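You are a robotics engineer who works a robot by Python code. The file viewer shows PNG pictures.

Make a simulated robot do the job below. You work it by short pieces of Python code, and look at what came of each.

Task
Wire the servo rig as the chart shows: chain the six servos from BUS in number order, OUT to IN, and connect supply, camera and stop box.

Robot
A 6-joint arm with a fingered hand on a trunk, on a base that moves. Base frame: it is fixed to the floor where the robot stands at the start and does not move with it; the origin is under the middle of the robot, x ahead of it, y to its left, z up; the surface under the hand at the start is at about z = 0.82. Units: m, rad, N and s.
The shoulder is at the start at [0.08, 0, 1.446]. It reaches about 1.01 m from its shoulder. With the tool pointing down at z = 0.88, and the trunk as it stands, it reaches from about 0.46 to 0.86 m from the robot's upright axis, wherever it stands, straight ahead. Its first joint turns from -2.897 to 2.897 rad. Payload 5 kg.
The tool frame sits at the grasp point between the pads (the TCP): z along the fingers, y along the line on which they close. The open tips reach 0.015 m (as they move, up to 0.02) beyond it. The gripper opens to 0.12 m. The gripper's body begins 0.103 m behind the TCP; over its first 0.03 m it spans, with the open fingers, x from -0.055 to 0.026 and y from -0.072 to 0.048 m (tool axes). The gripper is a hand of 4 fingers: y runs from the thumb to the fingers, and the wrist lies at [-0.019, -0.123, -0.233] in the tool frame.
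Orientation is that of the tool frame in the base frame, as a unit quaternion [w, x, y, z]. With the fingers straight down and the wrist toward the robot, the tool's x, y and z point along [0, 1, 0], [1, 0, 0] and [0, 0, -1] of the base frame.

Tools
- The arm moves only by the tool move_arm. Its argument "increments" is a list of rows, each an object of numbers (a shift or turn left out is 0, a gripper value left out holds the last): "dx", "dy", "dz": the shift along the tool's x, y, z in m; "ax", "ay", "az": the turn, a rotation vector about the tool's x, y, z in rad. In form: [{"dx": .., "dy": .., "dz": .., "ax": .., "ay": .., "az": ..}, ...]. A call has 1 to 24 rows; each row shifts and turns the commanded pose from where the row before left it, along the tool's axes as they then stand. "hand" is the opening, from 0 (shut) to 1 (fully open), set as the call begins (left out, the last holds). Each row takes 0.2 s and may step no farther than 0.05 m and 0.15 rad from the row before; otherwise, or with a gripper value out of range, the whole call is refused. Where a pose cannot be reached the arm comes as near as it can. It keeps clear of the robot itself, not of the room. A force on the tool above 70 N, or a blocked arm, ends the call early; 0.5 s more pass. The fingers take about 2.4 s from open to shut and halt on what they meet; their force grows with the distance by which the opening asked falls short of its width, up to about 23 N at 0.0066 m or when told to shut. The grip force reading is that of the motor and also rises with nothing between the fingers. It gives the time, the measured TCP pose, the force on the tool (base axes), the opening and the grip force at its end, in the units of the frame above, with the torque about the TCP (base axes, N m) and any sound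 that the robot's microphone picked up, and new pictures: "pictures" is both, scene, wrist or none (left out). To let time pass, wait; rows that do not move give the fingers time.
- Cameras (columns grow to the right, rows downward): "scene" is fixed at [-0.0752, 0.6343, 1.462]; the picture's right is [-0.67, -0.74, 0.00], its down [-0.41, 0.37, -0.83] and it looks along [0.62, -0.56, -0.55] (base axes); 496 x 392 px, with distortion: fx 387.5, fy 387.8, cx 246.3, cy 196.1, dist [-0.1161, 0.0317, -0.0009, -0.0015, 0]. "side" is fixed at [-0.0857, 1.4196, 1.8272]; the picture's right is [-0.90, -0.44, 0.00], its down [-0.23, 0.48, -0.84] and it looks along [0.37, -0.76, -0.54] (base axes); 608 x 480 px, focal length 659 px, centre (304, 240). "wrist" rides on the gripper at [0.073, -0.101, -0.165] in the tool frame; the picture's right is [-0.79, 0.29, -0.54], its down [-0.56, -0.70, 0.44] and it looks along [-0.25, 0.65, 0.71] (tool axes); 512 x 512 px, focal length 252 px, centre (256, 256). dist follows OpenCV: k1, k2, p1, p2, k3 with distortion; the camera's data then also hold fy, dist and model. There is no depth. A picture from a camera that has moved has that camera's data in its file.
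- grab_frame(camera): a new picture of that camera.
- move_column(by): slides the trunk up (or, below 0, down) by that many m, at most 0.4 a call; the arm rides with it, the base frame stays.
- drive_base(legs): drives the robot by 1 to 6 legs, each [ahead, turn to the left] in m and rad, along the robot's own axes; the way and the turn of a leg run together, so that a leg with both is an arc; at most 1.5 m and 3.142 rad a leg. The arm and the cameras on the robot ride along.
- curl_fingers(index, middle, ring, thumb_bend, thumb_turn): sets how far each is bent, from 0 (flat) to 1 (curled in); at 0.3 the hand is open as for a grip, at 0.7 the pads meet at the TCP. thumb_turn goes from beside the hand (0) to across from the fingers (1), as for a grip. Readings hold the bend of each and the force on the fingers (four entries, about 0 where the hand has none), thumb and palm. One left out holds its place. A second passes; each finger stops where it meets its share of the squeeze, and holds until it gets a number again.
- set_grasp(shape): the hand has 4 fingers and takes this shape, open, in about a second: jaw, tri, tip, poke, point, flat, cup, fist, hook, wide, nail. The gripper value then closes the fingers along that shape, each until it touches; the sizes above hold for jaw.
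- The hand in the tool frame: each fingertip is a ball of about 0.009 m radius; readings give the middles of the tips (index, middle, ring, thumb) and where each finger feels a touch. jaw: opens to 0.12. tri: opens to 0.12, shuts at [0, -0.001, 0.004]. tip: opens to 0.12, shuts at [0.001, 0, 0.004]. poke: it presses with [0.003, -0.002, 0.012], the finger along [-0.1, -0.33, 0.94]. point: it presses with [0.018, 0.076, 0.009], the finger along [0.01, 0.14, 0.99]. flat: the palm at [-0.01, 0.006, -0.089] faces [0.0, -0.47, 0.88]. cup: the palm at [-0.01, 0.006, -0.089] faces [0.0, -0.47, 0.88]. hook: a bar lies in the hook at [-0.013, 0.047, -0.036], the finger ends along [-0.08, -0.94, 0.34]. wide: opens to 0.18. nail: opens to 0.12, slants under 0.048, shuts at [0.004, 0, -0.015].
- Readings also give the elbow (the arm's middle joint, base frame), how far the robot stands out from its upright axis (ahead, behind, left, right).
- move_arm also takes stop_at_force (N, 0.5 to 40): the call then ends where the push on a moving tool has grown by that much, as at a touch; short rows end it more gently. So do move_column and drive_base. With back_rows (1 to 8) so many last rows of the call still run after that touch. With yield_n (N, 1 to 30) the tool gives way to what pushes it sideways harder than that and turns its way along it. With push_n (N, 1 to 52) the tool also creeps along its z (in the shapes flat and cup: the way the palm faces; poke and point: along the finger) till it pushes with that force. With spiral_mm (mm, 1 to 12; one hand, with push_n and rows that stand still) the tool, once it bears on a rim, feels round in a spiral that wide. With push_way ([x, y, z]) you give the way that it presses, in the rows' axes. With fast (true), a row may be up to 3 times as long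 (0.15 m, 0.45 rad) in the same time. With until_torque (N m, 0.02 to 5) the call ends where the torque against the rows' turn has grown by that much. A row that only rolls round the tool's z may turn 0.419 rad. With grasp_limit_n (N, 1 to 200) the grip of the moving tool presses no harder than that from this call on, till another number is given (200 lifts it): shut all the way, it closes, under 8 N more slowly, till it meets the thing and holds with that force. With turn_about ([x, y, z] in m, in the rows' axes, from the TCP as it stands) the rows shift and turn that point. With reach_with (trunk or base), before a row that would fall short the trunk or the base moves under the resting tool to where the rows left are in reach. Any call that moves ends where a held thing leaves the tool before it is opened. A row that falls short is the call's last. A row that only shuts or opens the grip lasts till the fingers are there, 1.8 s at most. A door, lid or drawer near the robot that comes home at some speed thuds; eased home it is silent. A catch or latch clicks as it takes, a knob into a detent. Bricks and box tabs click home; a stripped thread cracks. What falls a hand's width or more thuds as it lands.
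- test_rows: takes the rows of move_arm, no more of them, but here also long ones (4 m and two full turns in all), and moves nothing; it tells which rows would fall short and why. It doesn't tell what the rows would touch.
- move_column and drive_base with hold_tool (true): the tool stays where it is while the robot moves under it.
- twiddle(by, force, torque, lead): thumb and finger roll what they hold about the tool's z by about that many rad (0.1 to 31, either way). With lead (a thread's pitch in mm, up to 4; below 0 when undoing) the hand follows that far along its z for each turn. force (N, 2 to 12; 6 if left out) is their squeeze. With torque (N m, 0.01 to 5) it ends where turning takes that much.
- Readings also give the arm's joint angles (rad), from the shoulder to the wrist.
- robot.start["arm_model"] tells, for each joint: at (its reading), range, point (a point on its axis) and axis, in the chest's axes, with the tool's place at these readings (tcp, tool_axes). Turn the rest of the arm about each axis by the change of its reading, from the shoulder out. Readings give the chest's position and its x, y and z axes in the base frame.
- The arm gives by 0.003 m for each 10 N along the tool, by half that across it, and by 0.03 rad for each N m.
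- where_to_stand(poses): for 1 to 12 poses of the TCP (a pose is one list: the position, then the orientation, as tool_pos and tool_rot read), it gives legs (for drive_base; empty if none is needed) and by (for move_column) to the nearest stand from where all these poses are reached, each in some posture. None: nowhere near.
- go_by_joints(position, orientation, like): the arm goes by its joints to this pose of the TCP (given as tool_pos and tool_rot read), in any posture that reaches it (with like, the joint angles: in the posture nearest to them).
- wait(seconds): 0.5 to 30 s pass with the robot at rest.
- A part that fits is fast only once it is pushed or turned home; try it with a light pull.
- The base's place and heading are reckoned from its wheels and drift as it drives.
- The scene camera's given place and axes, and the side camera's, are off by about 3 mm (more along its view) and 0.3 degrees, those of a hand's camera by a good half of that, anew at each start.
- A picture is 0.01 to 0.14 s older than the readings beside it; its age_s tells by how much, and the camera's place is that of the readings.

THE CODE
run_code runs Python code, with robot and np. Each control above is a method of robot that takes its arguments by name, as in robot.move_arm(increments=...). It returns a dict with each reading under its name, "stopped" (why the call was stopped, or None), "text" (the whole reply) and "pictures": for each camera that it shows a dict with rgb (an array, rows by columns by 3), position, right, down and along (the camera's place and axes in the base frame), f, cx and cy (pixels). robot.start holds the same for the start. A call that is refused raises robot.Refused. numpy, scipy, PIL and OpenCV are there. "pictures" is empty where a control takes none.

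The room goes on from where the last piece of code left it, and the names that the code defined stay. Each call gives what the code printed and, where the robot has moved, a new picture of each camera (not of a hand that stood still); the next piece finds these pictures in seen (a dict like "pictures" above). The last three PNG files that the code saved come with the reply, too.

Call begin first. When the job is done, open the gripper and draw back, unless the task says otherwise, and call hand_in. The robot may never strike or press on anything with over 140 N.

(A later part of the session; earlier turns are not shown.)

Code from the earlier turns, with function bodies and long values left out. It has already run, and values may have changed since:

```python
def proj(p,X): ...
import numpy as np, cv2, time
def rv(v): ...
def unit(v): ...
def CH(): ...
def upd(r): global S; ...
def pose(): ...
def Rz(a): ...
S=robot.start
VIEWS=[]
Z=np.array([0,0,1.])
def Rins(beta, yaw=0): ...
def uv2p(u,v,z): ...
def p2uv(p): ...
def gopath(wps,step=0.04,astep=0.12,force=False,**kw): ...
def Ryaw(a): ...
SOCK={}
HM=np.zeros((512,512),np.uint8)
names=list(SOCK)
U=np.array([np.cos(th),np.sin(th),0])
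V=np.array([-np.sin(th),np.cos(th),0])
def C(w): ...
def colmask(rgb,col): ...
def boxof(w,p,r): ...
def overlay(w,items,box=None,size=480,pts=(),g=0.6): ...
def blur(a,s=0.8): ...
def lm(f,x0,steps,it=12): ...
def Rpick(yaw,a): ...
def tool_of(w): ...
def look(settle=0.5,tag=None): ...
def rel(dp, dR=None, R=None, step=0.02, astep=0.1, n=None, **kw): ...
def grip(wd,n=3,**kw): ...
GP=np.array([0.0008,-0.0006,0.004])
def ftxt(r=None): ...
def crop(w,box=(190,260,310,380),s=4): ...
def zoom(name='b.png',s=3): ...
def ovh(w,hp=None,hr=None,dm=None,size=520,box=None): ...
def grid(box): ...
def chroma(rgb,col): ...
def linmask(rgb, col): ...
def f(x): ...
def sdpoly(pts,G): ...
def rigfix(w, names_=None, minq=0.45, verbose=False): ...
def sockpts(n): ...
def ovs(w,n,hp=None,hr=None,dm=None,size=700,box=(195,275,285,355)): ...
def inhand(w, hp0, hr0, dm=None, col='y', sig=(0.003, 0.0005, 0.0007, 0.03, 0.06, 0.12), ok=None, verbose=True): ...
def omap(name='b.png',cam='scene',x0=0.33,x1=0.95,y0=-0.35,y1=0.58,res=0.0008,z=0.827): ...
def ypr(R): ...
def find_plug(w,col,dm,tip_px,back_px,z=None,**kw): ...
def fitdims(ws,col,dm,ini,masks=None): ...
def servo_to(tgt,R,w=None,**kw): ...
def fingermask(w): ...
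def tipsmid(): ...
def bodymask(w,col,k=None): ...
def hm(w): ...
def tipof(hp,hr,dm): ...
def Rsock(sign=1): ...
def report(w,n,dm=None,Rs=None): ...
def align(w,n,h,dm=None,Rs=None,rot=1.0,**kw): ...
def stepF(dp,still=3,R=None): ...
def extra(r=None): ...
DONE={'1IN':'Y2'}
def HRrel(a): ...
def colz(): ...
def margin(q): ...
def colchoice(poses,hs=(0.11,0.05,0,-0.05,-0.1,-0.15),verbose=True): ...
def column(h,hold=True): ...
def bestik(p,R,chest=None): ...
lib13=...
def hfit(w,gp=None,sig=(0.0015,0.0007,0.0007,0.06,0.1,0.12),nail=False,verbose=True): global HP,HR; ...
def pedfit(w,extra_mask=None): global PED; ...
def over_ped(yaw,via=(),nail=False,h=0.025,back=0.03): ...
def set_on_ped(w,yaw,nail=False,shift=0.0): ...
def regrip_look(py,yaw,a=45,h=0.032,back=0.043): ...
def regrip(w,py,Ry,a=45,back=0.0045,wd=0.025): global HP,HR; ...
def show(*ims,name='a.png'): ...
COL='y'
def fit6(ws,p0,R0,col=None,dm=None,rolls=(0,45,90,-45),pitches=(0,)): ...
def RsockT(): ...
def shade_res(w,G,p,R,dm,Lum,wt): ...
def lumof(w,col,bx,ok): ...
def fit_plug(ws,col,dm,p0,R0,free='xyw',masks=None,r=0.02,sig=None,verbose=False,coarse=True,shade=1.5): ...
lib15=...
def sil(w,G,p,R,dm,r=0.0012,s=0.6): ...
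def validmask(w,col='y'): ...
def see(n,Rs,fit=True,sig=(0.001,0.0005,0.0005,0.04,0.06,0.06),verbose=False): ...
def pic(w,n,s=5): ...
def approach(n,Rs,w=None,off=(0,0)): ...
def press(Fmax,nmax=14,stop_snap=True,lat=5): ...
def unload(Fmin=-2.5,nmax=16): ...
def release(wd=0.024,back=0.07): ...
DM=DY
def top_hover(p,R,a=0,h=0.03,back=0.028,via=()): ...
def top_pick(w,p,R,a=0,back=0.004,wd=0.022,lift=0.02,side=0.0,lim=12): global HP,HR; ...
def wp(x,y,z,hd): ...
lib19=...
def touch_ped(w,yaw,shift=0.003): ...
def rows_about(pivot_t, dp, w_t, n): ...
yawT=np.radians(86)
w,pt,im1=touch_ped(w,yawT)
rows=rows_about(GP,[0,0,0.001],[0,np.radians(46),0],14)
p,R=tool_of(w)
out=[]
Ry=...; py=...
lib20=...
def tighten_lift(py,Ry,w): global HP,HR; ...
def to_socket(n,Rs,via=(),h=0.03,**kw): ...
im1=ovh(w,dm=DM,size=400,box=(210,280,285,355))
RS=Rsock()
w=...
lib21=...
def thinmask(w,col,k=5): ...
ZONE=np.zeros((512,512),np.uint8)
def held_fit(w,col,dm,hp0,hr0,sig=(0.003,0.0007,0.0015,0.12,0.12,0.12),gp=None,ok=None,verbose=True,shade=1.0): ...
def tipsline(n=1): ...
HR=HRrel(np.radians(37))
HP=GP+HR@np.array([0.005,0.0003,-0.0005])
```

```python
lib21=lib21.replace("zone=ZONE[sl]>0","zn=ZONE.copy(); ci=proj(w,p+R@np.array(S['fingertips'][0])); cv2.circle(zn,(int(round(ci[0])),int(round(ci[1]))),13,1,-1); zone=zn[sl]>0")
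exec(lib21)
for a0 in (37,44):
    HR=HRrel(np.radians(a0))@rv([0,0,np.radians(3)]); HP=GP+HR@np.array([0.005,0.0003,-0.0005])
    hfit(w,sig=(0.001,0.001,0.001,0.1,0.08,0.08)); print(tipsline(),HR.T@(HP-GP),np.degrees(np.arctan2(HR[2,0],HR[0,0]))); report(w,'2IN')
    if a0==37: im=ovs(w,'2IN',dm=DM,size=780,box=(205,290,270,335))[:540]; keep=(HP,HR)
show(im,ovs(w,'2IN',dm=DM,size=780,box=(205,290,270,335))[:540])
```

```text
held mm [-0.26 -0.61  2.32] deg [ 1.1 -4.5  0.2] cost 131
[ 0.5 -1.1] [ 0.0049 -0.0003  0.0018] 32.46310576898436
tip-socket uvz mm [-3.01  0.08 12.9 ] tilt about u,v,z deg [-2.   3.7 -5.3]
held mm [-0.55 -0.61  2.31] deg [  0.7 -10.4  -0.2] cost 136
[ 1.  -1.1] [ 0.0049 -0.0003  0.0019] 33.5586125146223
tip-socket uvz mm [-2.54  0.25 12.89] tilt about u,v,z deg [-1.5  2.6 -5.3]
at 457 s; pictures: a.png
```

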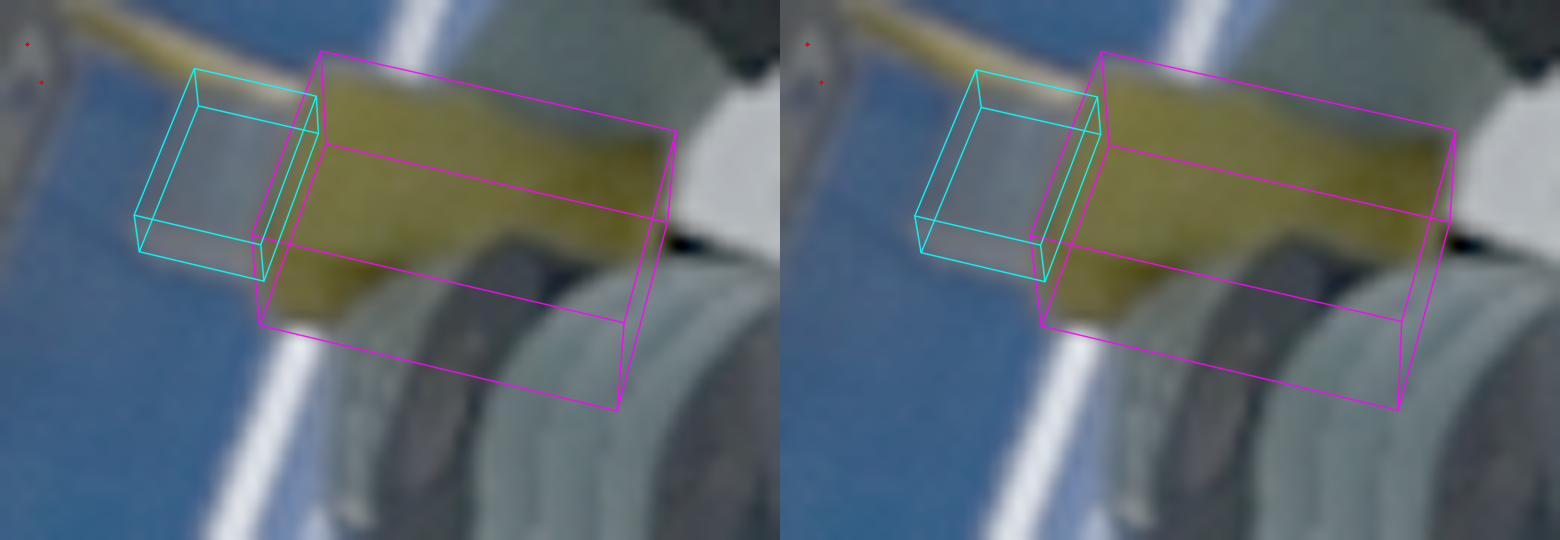

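```python
cands=[]
for i,v in enumerate(VIEWS):
    if i<60: continue
    X=SOCK['1IN']+Z*0.012; ww=C(v); uv=proj(ww,X); dist=np.linalg.norm(X-ww['position'])
    if 25<uv[0]<487 and 25<uv[1]<487 and (X-ww['position'])@ww['along']>0.05 and dist<0.24 and not cv2.dilate(HM,np.ones((35,35),np.uint8))[int(uv[1]),int(uv[0])]:
        if colmask(v['rgb'],'y')[int(uv[1]),int(uv[0])]>0.5: cands.append((i,round(dist,3),unit(p2uv(ww['position']-X)).round(2)))
sel=[]
for c_ in cands:
    if all(np.linalg.norm(c_[2]-s_[2])>0.15 for s_ in sel): sel.append(c_)
print(sel)
dat=[]
for i,_,_ in sel:
    ww,k=rigfix(C(VIEWS[i]),names_=[n for n in names if n not in('1IN','BUS')])
    if k<2: continue
    bx=boxof(ww,SOCK['1IN']+Z*0.012,0.013); sl=np.s_[bx[1]:bx[3],bx[0]:bx[2]]; ok=(1-(thinmask(ww,'y',7)|fingermask(ww)).astype(np.float32))[sl]
    dat.append((ww,grid(bx),linmask(ww['rgb'],'y')[sl],ok))
def f(x):
    return np.concatenate([((sil(ww,G,SOCK['1IN']+uv2p(x[4],x[5],x[3]),Rsock(),(x[0],x[1],x[2],0.0087,0.012,0.0045),r=0.001)[0]-M)*ok).ravel() for ww,G,M,ok in dat])
x,r=lm(f,[0.025,0.015,0.0115,0.0125,0,0],[1e-4]*6,12); print(len(dat),x*1000)
show(*[overlay(ww,[(SOCK['1IN']+uv2p(x[4],x[5],x[3]),Rsock(),(x[0],x[1],x[2],0.0087,0.012,0.0045))],boxof(ww,SOCK['1IN']+Z*0.012,0.014),size=300) for ww,G,M,ok in dat[:6]])
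```

```text
[(68, np.float64(0.211), array([-0.58,  0.04,  0.81])), (71, np.float64(0.231), array([-0.82,  0.01,  0.58])), (88, np.float64(0.149), array([0.07, 0.67, 0.74]))]
3 [25.8705 15.4079 11.5436 13.2191  0.4088  0.6096]
at 457 s; pictures: a.png
```

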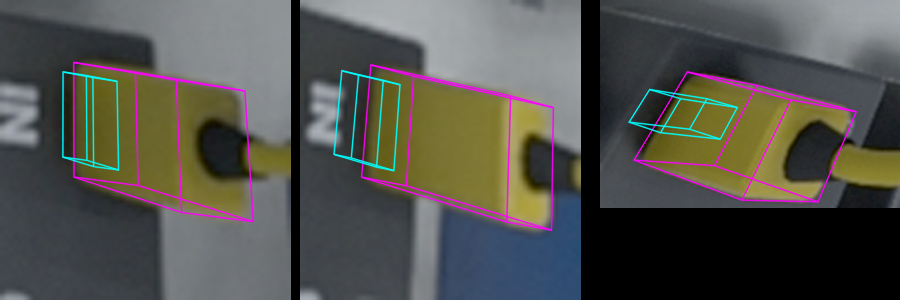

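```python
DY=(0.0258,0.0156,0.0117,0.009,0.012,0.0045); DYT=(DY[0],DY[2],DY[1],DY[3],DY[5],DY[4]); DM=DY; ZT=0.821
exec(lib15.replace('_ring*0.0035','_ring*0.0043')); exec(lib21)
exec(lib13.replace('Z*0.0113','Z*0.012')); exec(lib19.replace('Z*0.0113','Z*0.012'))
HR=HRrel(np.radians(37))@rv([0,0,np.radians(3)]); HP=GP+HR@np.array([0.005,0.0003,-0.0005])
hfit(w,sig=(0.001,0.0007,0.0007,0.05,0.06,0.06)); print(tipsline(),HR.T@(HP-GP),np.degrees(np.arctan2(HR[2,0],HR[0,0]))); report(w,'2IN')
im0=ovs(w,'2IN',dm=DM,size=520,box=(205,290,270,335))[:360]
w,t=approach('2IN',RS,w); im1=pic(w,'2IN',4)
F,sn=press(4.5); w,t,e=see('2IN',RS); show(im0,im1,pic(w,'2IN',4)[:,:360])
```

```text
held mm [-0.35 -1.26  0.81] deg [ 0.  -2.7 -0.6] cost 117
[ 1.3 -2.2] [ 0.0047 -0.001   0.0003] 34.28027315557424
tip-socket uvz mm [-0.64  0.89 12.06] tilt about u,v,z deg [-1.2  1.9 -4.2]
tip-socket uvz mm [ 1.9  -5.27  6.97] tilt about u,v,z deg [-7.5 -1.4 -0. ]
tip-socket uvz mm [-0.77  0.19  2.02] tilt about u,v,z deg [-7.6 -1.2 -0. ]
no rigfix
tip-socket uvz mm [0.56 0.37 2.98] tilt about u,v,z deg [-7.5 -1.3 -0. ]
press 0.6/94.0 1.4/93.5 3.4/92.6 4.5/93.0 4.8/91.2 F [ 0.6 -1.8  4.8]
no rigfix
tip-socket uvz mm [ 0.14  0.59 -1.52] tilt about u,v,z deg [-5.  -2.3 -2.4]
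at 465 s; pictures: scene, wrist, side, a.png
```

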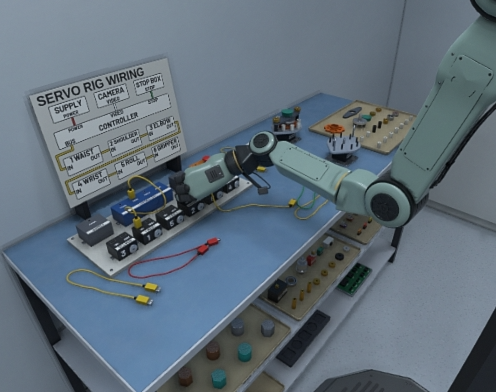

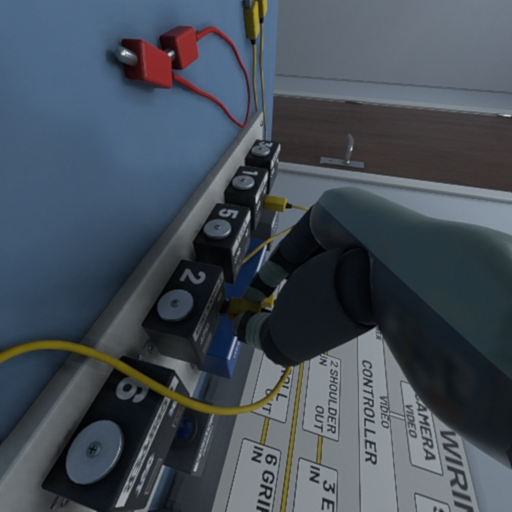

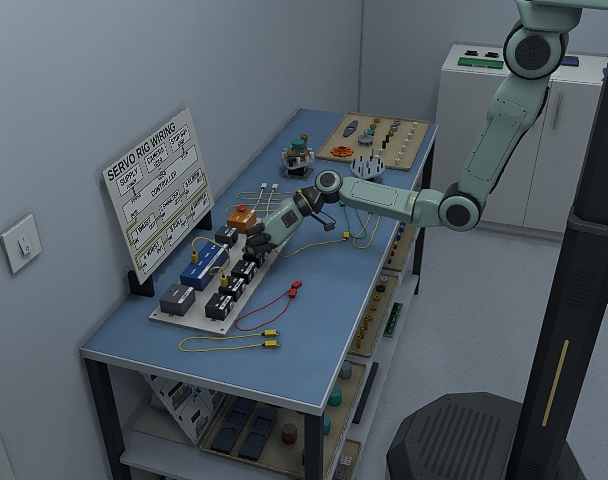

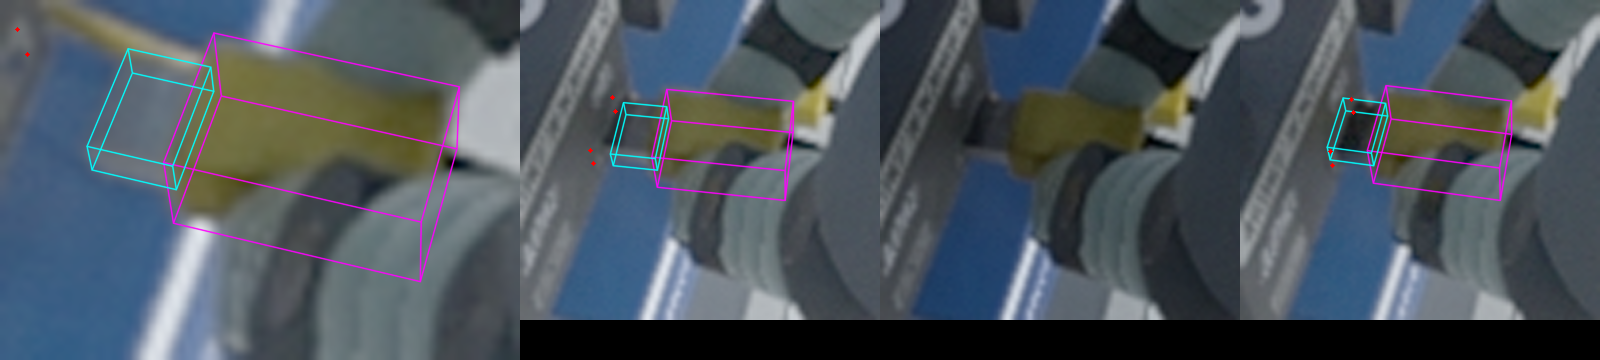

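```python
lib21=lib21.replace("ok=(1-thinmask(w,col).astype(np.float32))[sl];","ok=(1-thinmask(w,col).astype(np.float32)); ok[:,XCUT:]=0; ok=ok[sl];")
XCUT=258; exec(lib21)
lib22=r'''
def rigfix2(w,verbose=False):
    nn=[n for n in names if n not in DONE]
    o,k=rigfix(w,nn,minq=0.3,verbose=verbose); return o,k
def see(n,Rs,fit=True,sig=(0.001,0.0005,0.0005,0.03,0.04,0.05),verbose=False):
    w=look(); w,k=rigfix2(w,verbose=verbose)
    if not k: print('no rigfix')
    if fit: hfit(w,sig=sig,verbose=verbose)
    t,e=report(w,n,Rs=Rs); return w,t,e
'''
exec(lib22)
F,sn=press(6.8,nmax=3); w,t,e=see('2IN',RS,verbose=True); ftxt(); show(pic(w,'2IN',6))
```

```text
press 5.3/90.7 5.8/90.7 7.1/90.3 F [ 0.1 -1.6  7.1]
rigfix: none
no rigfix
held mm [ 0.23 -0.3   0.15] deg [1.6 1.2 0.7] cost 59
tip-socket uvz mm [ 1.87  0.19 -3.03] tilt about u,v,z deg [-5.7 -3.8 -4. ]
t 468.8 pos [0.6862, 0.1736, 0.8903] F [0.84, -1.94, 7.03] M [-0.03, 0.0, -0.01] w 0.0081 gf 22.6 ff [20.3, 0.1, 0.0, 0.0, 23.0, 0.0] tips [0.0021, 0.0111, 0.0045] [0.0, -0.0122, 0.0031] touch [[0.002, 0.0085, 0.0044], None, None, [0.0008, -0.0077, 0.0027]] stop None []
at 469 s; pictures: scene, wrist, side, a.png
```

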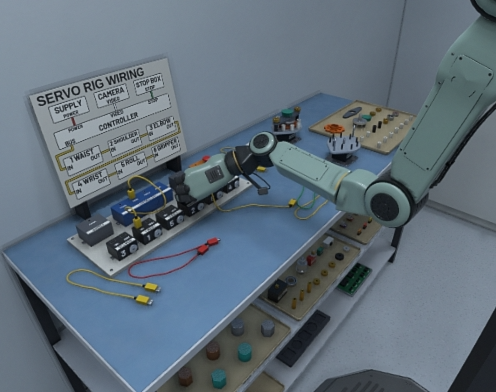

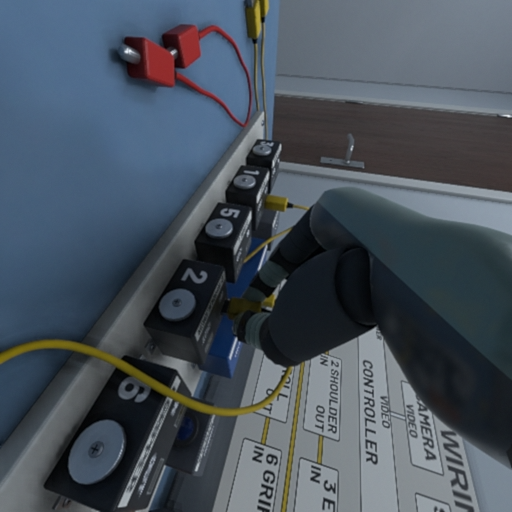

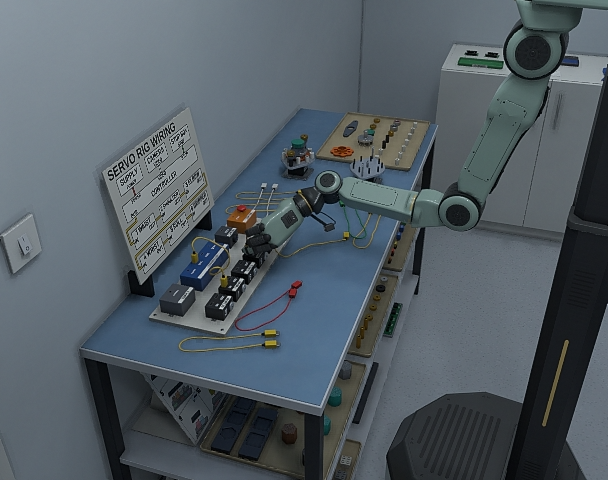

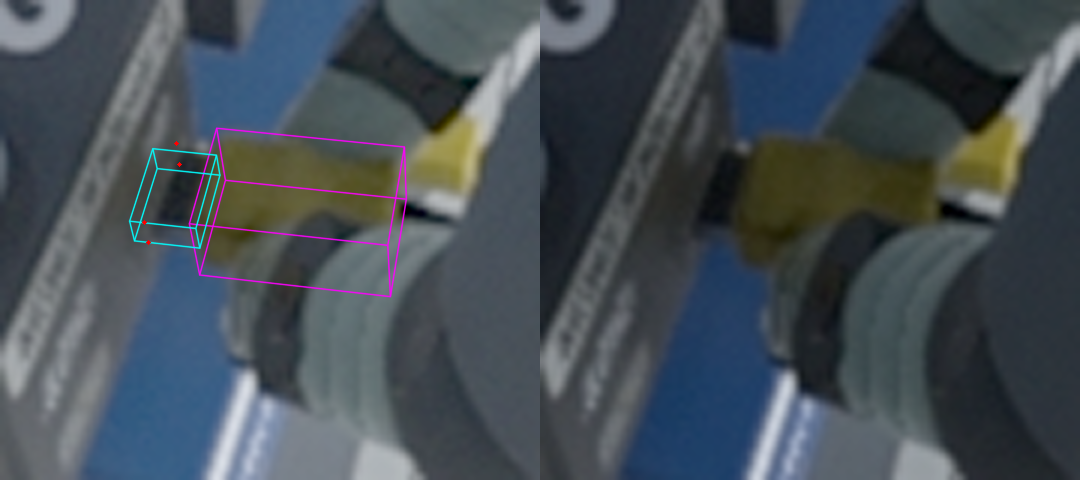

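```python
F,sn=press(8.2,nmax=2); F=unload(Fmin=-1.0,nmax=9); w,t,e=see('2IN',RS,verbose=True); show(pic(w,'2IN',5))
```

```text
press 7.5/89.3 9.2/88.8 F [ 0.2 -2.6  9.2]
pull 8.3/88.9 6.7/89.2 6.5/89.2 5.0/90.4 3.2/90.8 1.6/91.0 1.2/91.0 -0.3/91.3 -1.6/91.4 F [ 0.8 -3.6 -1.6]
rigfix [('6OUT', 0.87)] [-0.2   0.05 -0.8 ] 0.01
held mm [ 1.85 -0.34  0.23] deg [ 1.5  1.2 -2. ] cost 91
tip-socket uvz mm [ 1.34  0.29 -4.55] tilt about u,v,z deg [-3.9 -4.8 -5.4]
at 479 s; pictures: scene, wrist, side, a.png
```

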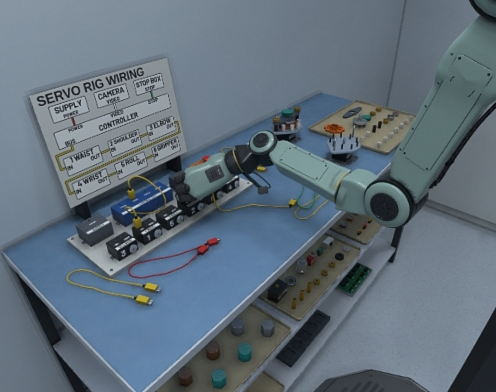

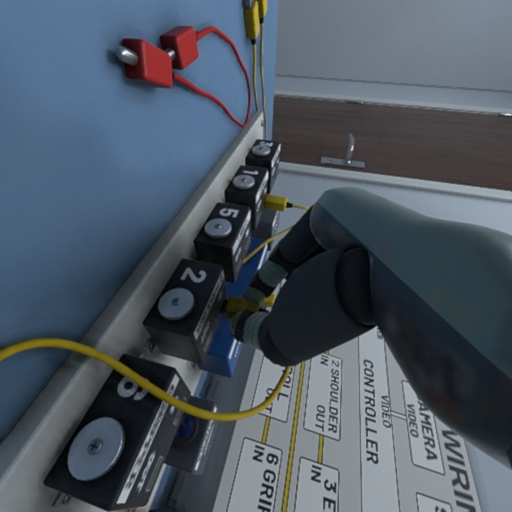

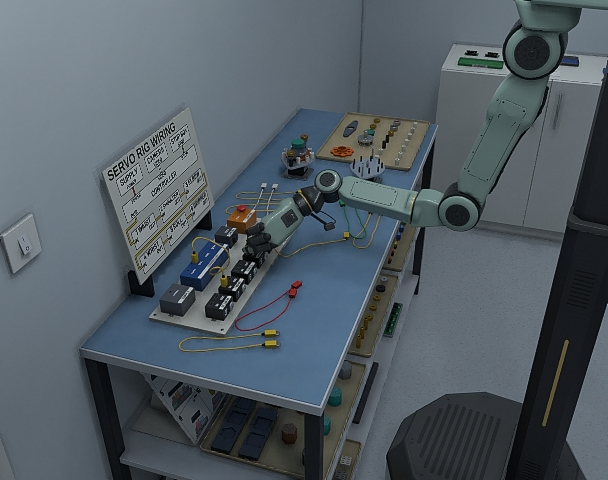

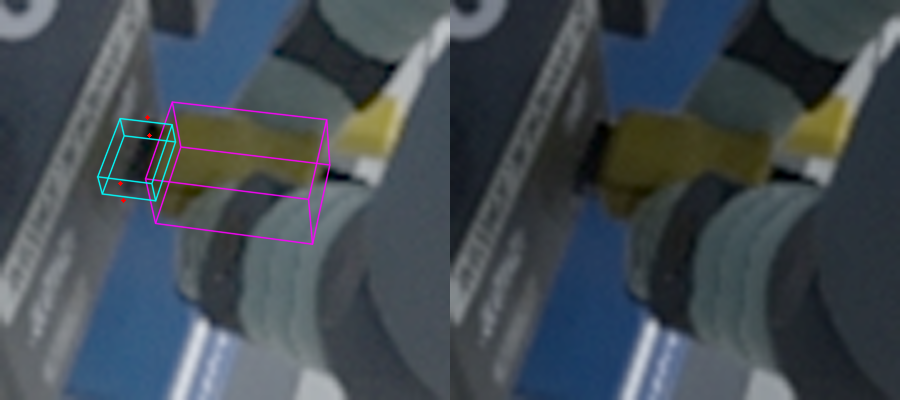

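```python
def relax(tol=1.0,n=5,Fz=None):
    F=stepF([0,0,0])
    for i in range(n):
        dz=0 if Fz is None else np.clip((F[2]-Fz)*0.0004,-0.001,0.001)
        if np.hypot(F[0],F[1])<tol and abs(dz)<0.0004: break
        F=stepF(U*np.clip(F[0]*0.00035,-0.001,0.001)+V*np.clip(F[1]*0.00035,-0.001,0.001)+Z*dz)
    print('relaxed',F.round(1)); return F
relax(Fz=3); grip(0.026,4); w=look(); im1=crop(w,(195,275,285,355),5)
p,R=pose(); rel(-R[:,2]*0.045+Z*0.012,step=0.008,stop_at_force=3); w=look(); w,k=rigfix2(w,True)
ps,Rs_,c=fit_plug([w],'y',DY,SOCK['2IN']+Z*0.0175,Rsock(),free='z',masks=[fingermask(w)|thinmask(w,'y')],coarse=False); print((ps-SOCK['2IN'])*1000,c)
show(im1,overlay(w,[(ps,Rs_,DY)],size=400)); zoom()
```

```text
relaxed [ 0.6 -0.   2.5]
rigfix [('5OUT', 0.77), ('2IN', 0.82), ('2OUT', 0.85), ('6OUT', 0.91)] [-0.42  0.19 -0.58] 0.2
[ 0.      0.     17.4051] 57.61751429180592
at 489 s; pictures: scene, wrist, side, a.png, b.png
```

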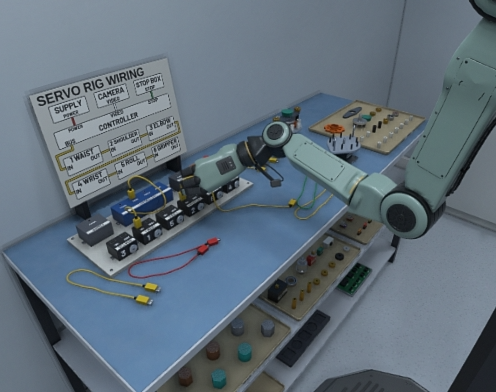

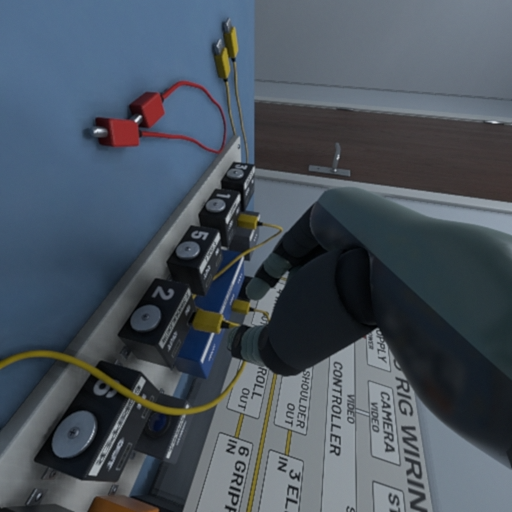

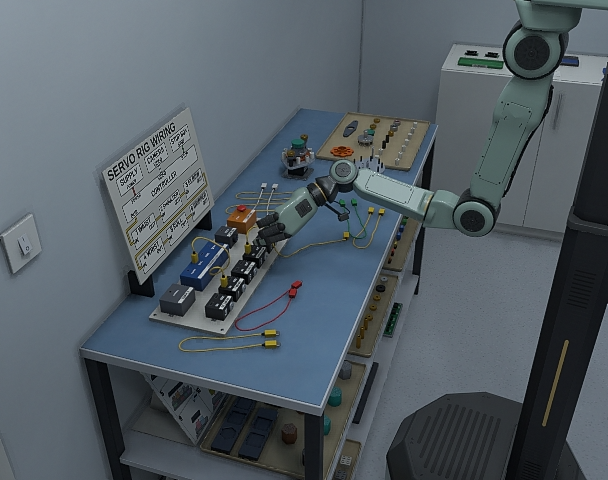

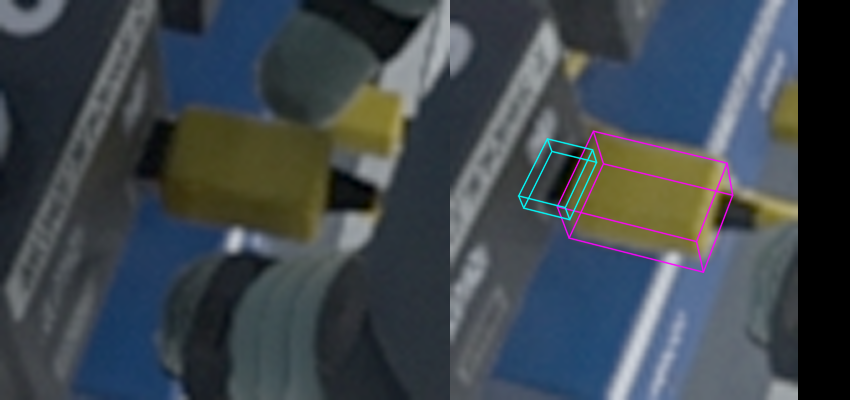

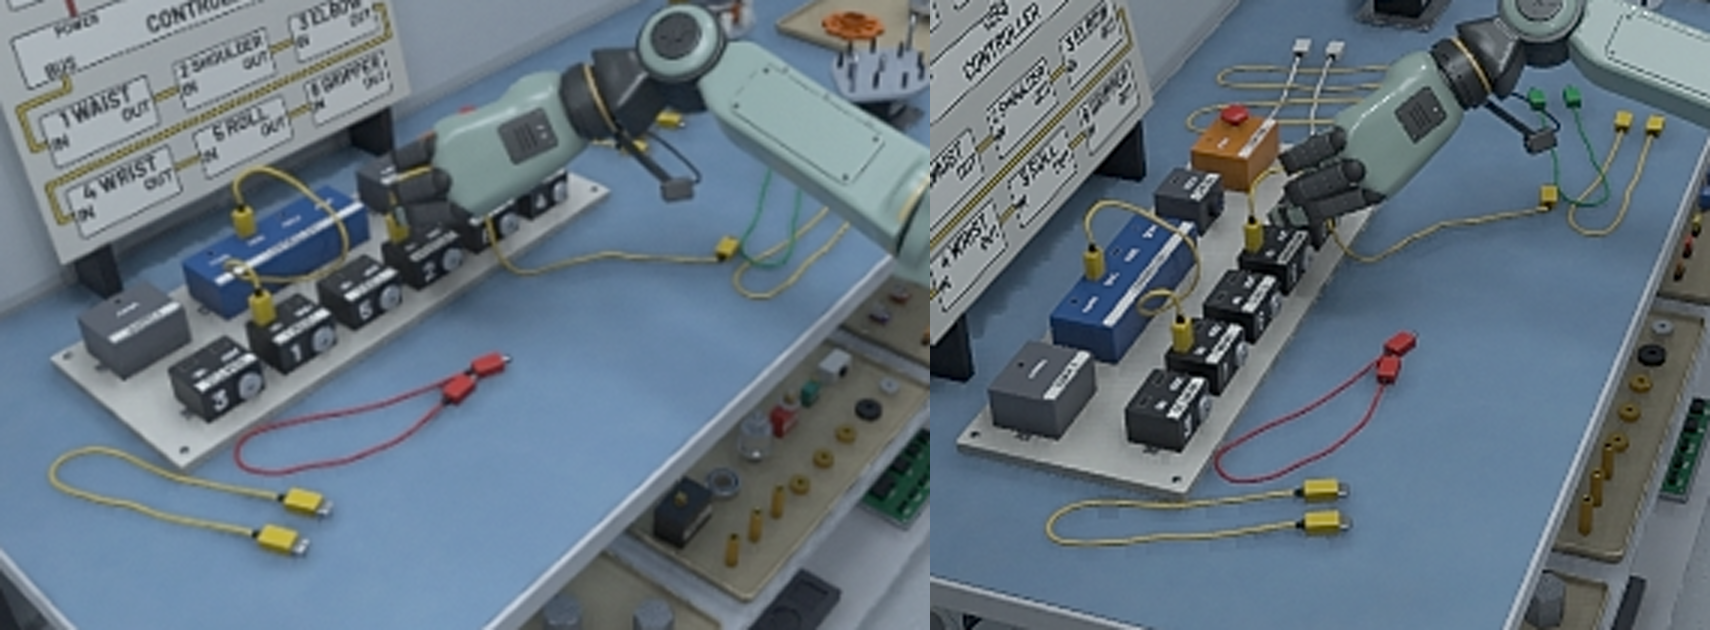

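```python
DY=(0.0253,0.0153,0.0115,0.009,0.012,0.0045); DYT=(DY[0],DY[2],DY[1],DY[3],DY[5],DY[4])
lib23=r'''
def stand_hover(n,zc,a=55,via=(),Rs=None):
    Rs=RsockT() if Rs is None else Rs
    Rt=Rs@HRrel(np.radians(a)).T; pc=SOCK[n]+Z*zc; tgt=pc+Z*0.005-Rt@GP
    gopath(list(via)+[(tgt-Rt[:,2]*0.035,Rt)],step=0.02,astep=0.1,stop_at_force=4)
    w=look(); w,k=rigfix2(w,True)
    ps,Rs_,c=fit_plug([w],COL,DM,pc,Rs,free='z',masks=[fingermask(w)|thinmask(w,COL)],coarse=False); print('stands at',((ps-SOCK[n])*1000).round(1),'cost %.0f'%c)
    return w,ps,overlay(w,[(ps,Rs,DM)],size=360)
def stand_grip(w,n,ps,a=55,back=0.005,Rs=None):
    global HP,HR
    Rs=RsockT() if Rs is None else Rs
    Rt=Rs@HRrel(np.radians(a)).T; tgt=ps+Z*back-Rt@GP
    r=servo_to(tgt,Rt,w,step=0.004,stop_at_force=2.5)
    if r['stopped']: ftxt()
    w=look(); w,k=rigfix2(w); servo_to(tgt,Rt,w,step=0.004,stop_at_force=2.5); w=look(); w,k=rigfix2(w)
    p,R=tool_of(w); print('off mm',(p2uv(p-tgt)*1000).round(1)); HP=R.T@(ps-p); HR=R.T@Rs
    return w,pic(w,n,4)
def close_on():
    upd(robot.move_arm(increments=[{}]*8,hand=0,grasp_limit_n=4)); relax(tol=0.8,n=3)
    upd(robot.move_arm(increments=[{}]*5,hand=0,grasp_limit_n=GLIM)); relax(tol=0.8,n=3,Fz=0); ftxt()
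'''
exec(lib23); DM=DYT; RS=RsockT(); GLIM=200
p,R=pose(); grip(0.024)
Rt=RS@HRrel(np.radians(55)).T
w,ps,im1=stand_hover('2IN',0.0174,via=[(p-R[:,2]*0.03+Z*0.02,R),(uv2p(0.66,0.13,0.975),Ryaw(np.radians(45))),(uv2p(0.70,0.14,0.965),Rt)])
w,im2=stand_grip(w,'2IN',ps); show(im1,im2); zoom()
```

```text
rigfix [('1OUT', 0.97), ('5IN', 0.95), ('5OUT', 0.88), ('2IN', 0.73), ('cP', 0.98), ('cV', 0.94), ('cS', 0.74)] [-0.16  0.88 -0.  ] 0.28
stands at [ 0.   0.  16.2] cost 21
off mm [-0.3 -0.4  0.1]
at 506 s; pictures: scene, wrist, side, a.png, b.png
```

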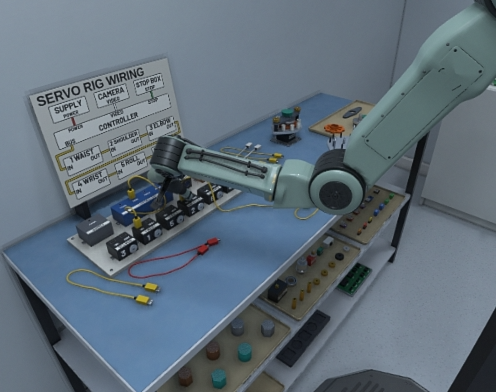

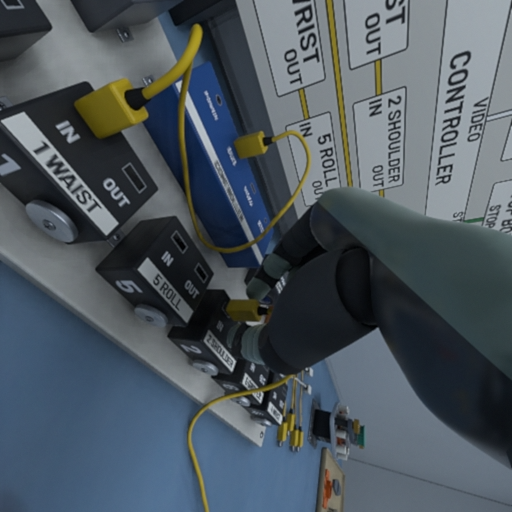

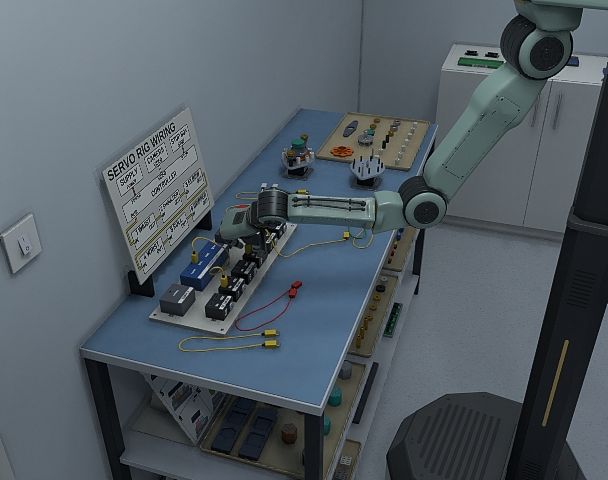

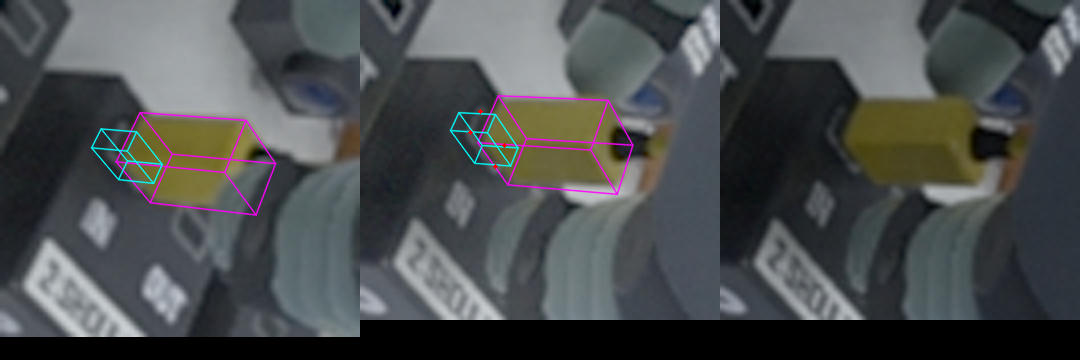

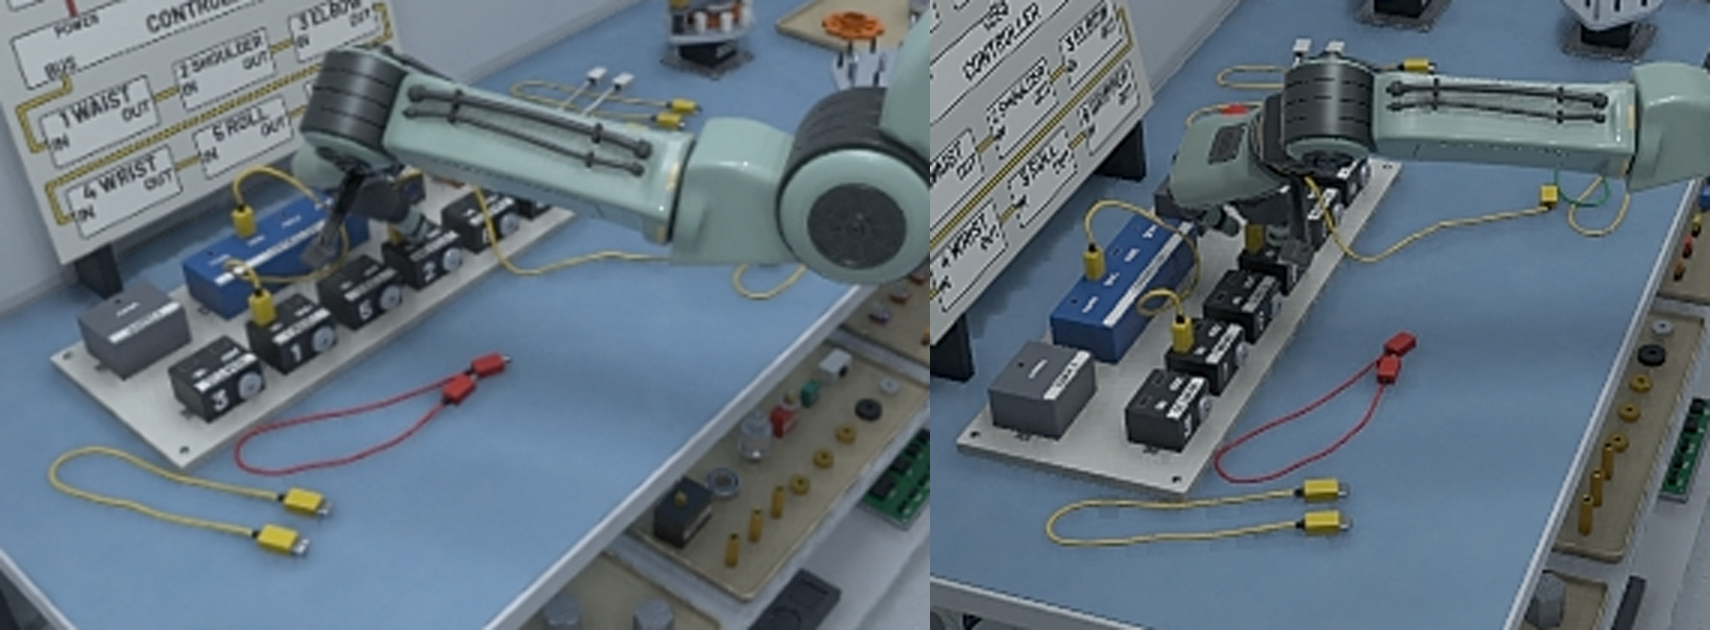

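```python
close_on(); w=look(); w,k=rigfix2(w); p,R=tool_of(w); HP=R.T@(ps+Z*0.0004-p); HR=R.T@RS; HPs,HRs=HP.copy(),HR.copy(); im1=pic(w,'2IN',4)
def pull_out(n=16,Fmin=-12):
    log=[]
    for i in range(n):
        F=stepF([0,0,0.001]); log.append('%.1f/%.1f'%(F[2],S['tool_pos'][2]*1000%100)); ex=extra()
        if ex: log.append(str(ex))
        if F[2]<Fmin or (i>6 and abs(F[2])<0.4 and abs(Fp)<0.6): break
        Fp=F[2]
    print('pull',' '.join(log),'F',F.round(1)); return F
F=pull_out(); w,t,e=see('2IN',RS,fit=False); im2=pic(w,'2IN',4); hfit(w,sig=(0.001,0.0005,0.0005,0.03,0.03,0.05)); report(w,'2IN',Rs=RS); ftxt()
show(im1,im2)
```

```text
relaxed [0.1 0.1 0. ]
relaxed [-0.8 -0.5  0.3]
t 514.6 pos [0.6882, 0.1687, 0.8903] F [-0.73, -0.61, 0.28] M [0.01, -0.03, -0.03] w 0.0072 gf 23.0 ff [21.0, 0.1, 0.1, 0.0, 21.3, 0.0] tips [0.0057, 0.0125, 0.0049] [0.0013, -0.0123, 0.0034] touch [[0.0038, 0.007, 0.0052], None, None, [0.0016, -0.0055, 0.0041]] stop None []
pull -1.3/90.7 -3.8/91.9 -4.1/92.0 0.2/94.0 -0.2/95.3 0.0/96.1 -0.6/97.3 0.2/98.6 -0.1/99.4 F [ 0.2  0.2 -0.1]
tip-socket uvz mm [1.35 0.64 4.02] tilt about u,v,z deg [ 0.2 -0.4  0.6]
held mm [-0.87 -1.39  1.11] deg [ 0.8 -1.2  4.4] cost 118
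tip-socket uvz mm [0.66 2.32 4.95] tilt about u,v,z deg [ 1.4  4.  -0.2]
t 523.9 pos [0.6892, 0.1707, 0.8993] F [-0.17, -0.15, 0.04] M [0.01, 0.02, 0.01] w 0.0071 gf 22.8 ff [21.4, 0.1, 0.0, 0.0, 21.4, 0.0] tips [0.0046, 0.0122, 0.0055] [0.0025, -0.0127, 0.0035] touch [[0.0051, 0.0077, 0.0055], None, None, [0.0029, -0.0053, 0.0038]] stop None []
at 524 s; pictures: scene, wrist, side, a.png
```

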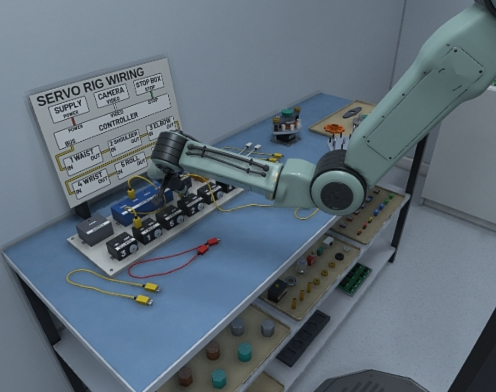

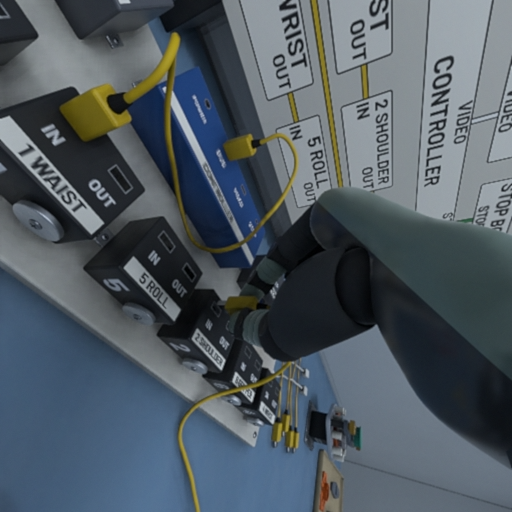

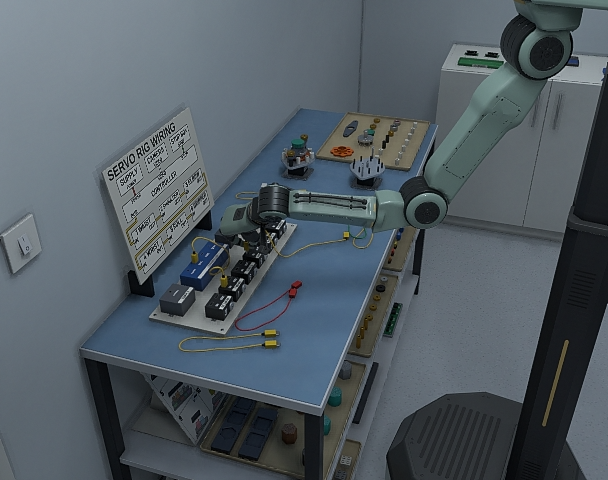

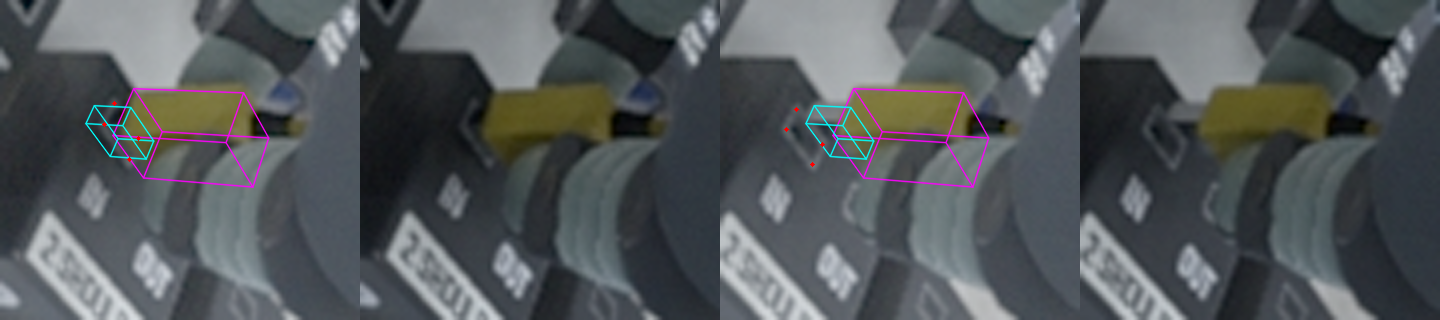

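```python
lib21=lib21.replace("return np.r_[(blur(e,s) if s else e).ravel()/0.4,x/sig,","dt=(tipof(hp,hr,dm)-tip0)@rayd/RAYSIG\n        return np.r_[(blur(e,s) if s else e).ravel()/0.4,x/sig,dt,").replace("    def mk(x):","    tip0=tipof(hp0,hr0,dm); rayd=unit(tip0-TC)\n    def mk(x):")
RAYSIG=0.0001; exec(lib21)
HP,HR=HPs.copy(),HRs.copy(); hfit(w,sig=(0.001,0.001,0.0005,0.02,0.02,0.05)); report(w,'2IN',Rs=RS); im0=pic(w,'2IN',4)
p,R=pose()
w=to_socket('1OUT',RS,via=[(p+Z*0.03,R),(p+Z*0.035+V*0.06,R)],h=0.035,stop_at_force=4); ftxt()
show(im0,pic(w,'1OUT',4)); zoom()
```

```text
held mm [ 0.01 -2.53 -0.06] deg [ 0.2 -0.4  4.9] cost 112
tip-socket uvz mm [1.54 0.78 4.06] tilt about u,v,z deg [0.6 4.6 0.4]
rigfix [('3IN', 0.97), ('3OUT', 0.95), ('1OUT', 0.91), ('supP', 0.98), ('cP', 0.94)] [0.26 1.11 0.22] 0.23
held mm [-0.75 -0.24 -1.25] deg [1.3 2.7 7.4] cost 71
tip-socket uvz mm [-2.03 -1.29 13.  ] tilt about u,v,z deg [-2.9  7.2 -1. ]
t 533.1 pos [0.6697, 0.2915, 0.9077] F [-0.06, -0.06, -0.15] M [0.01, 0.02, 0.0] w 0.007 gf 23.2 ff [21.5, 0.1, 0.0, 0.1, 21.5, 0.0] tips [0.0043, 0.0104, 0.0048] [0.0011, -0.0133, 0.0039] touch [[0.0034, 0.0054, 0.0047], None, None, [0.002, -0.006, 0.0037]] stop None []
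at 533 s; pictures: scene, wrist, side, a.png, b.png
```

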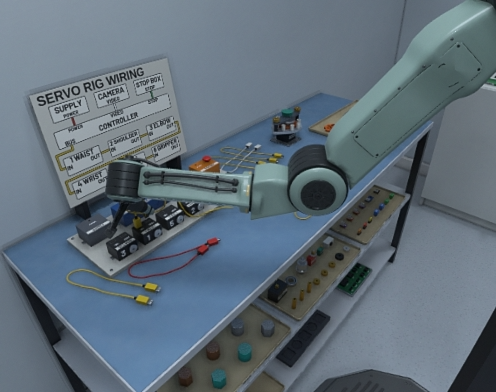

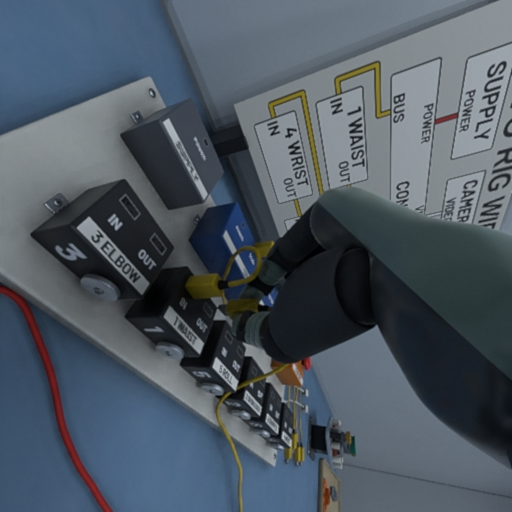

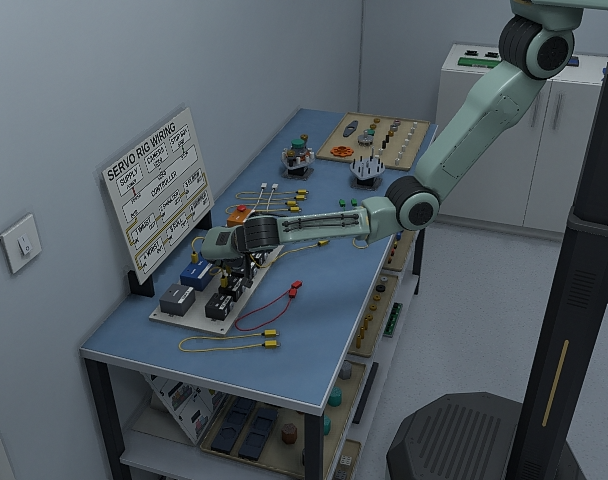

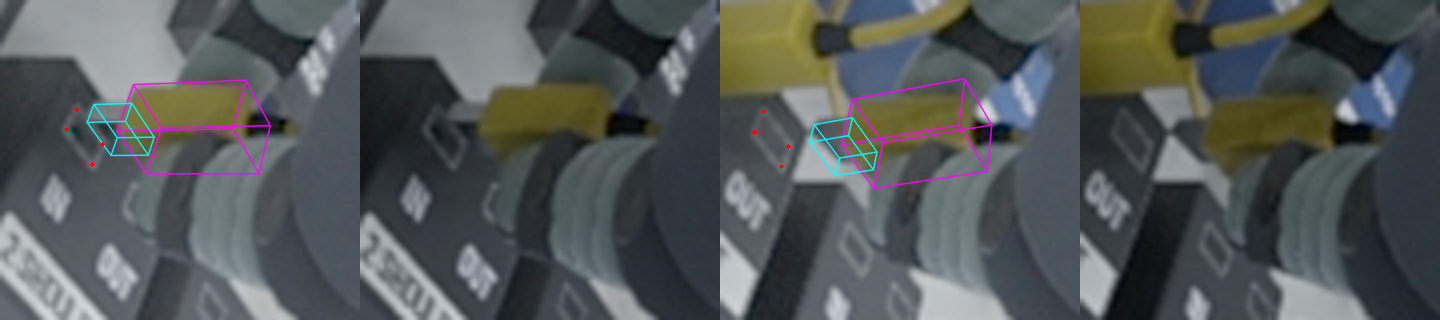

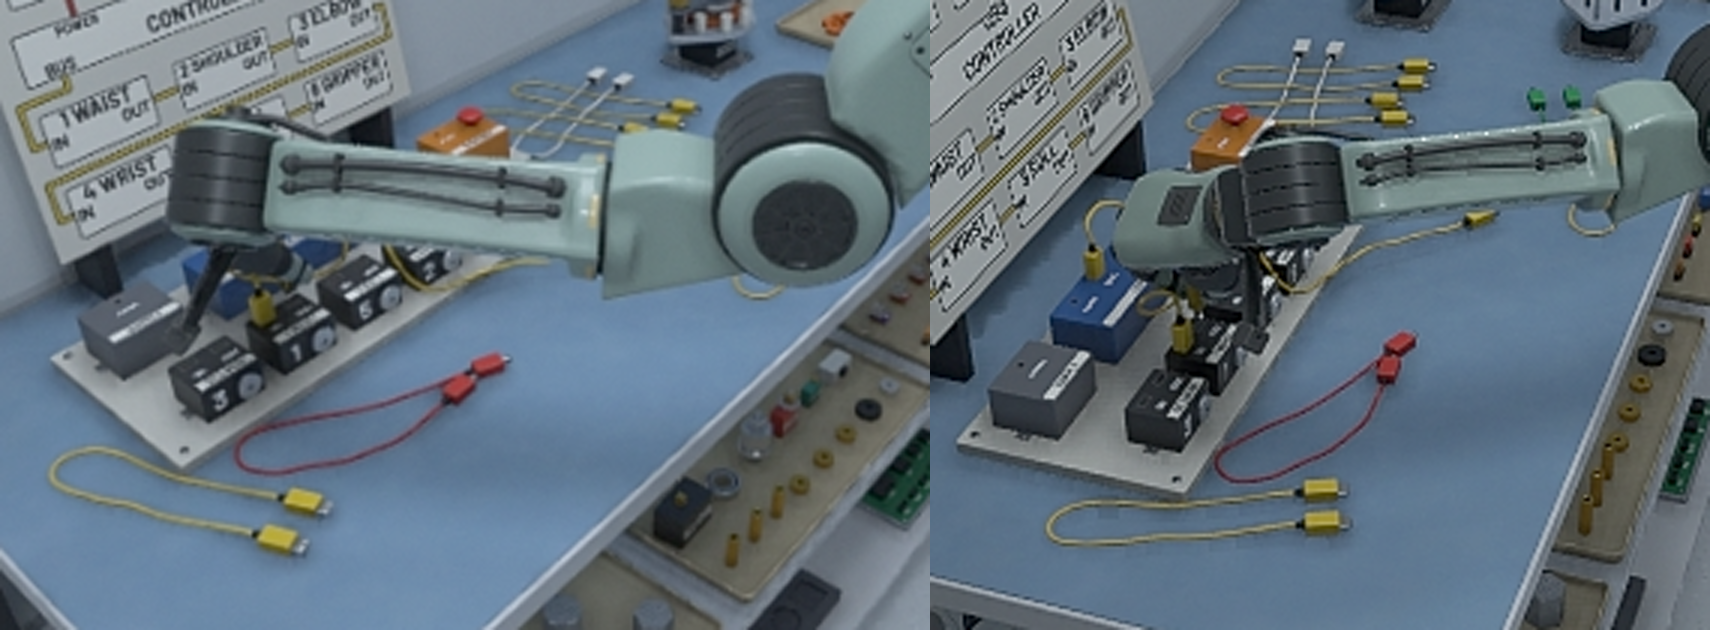

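```python
lib21=lib21.replace("),13,1,-1)","),IDXR(),1,-1)"); exec(lib21)
def IDXR(): return 13 if DM[1]>0.014 else 1
XCUT=262
HP,HR=HPs.copy(),HRs.copy(); hfit(w,sig=(0.001,0.0015,0.0005,0.02,0.02,0.05)); report(w,'1OUT',Rs=RS); im0=ovs(w,'1OUT',dm=DM,size=585,box=(205,290,270,335))[:405]
show(im0,crop(w,(205,290,270,335),9))
```

```text
held mm [-0.79 -0.84 -1.51] deg [-0.5 -0.1  4.7] cost 117
tip-socket uvz mm [-0.42 -0.29 13.18] tilt about u,v,z deg [-0.5 -0.5  1. ]
at 533 s; pictures: a.png
```

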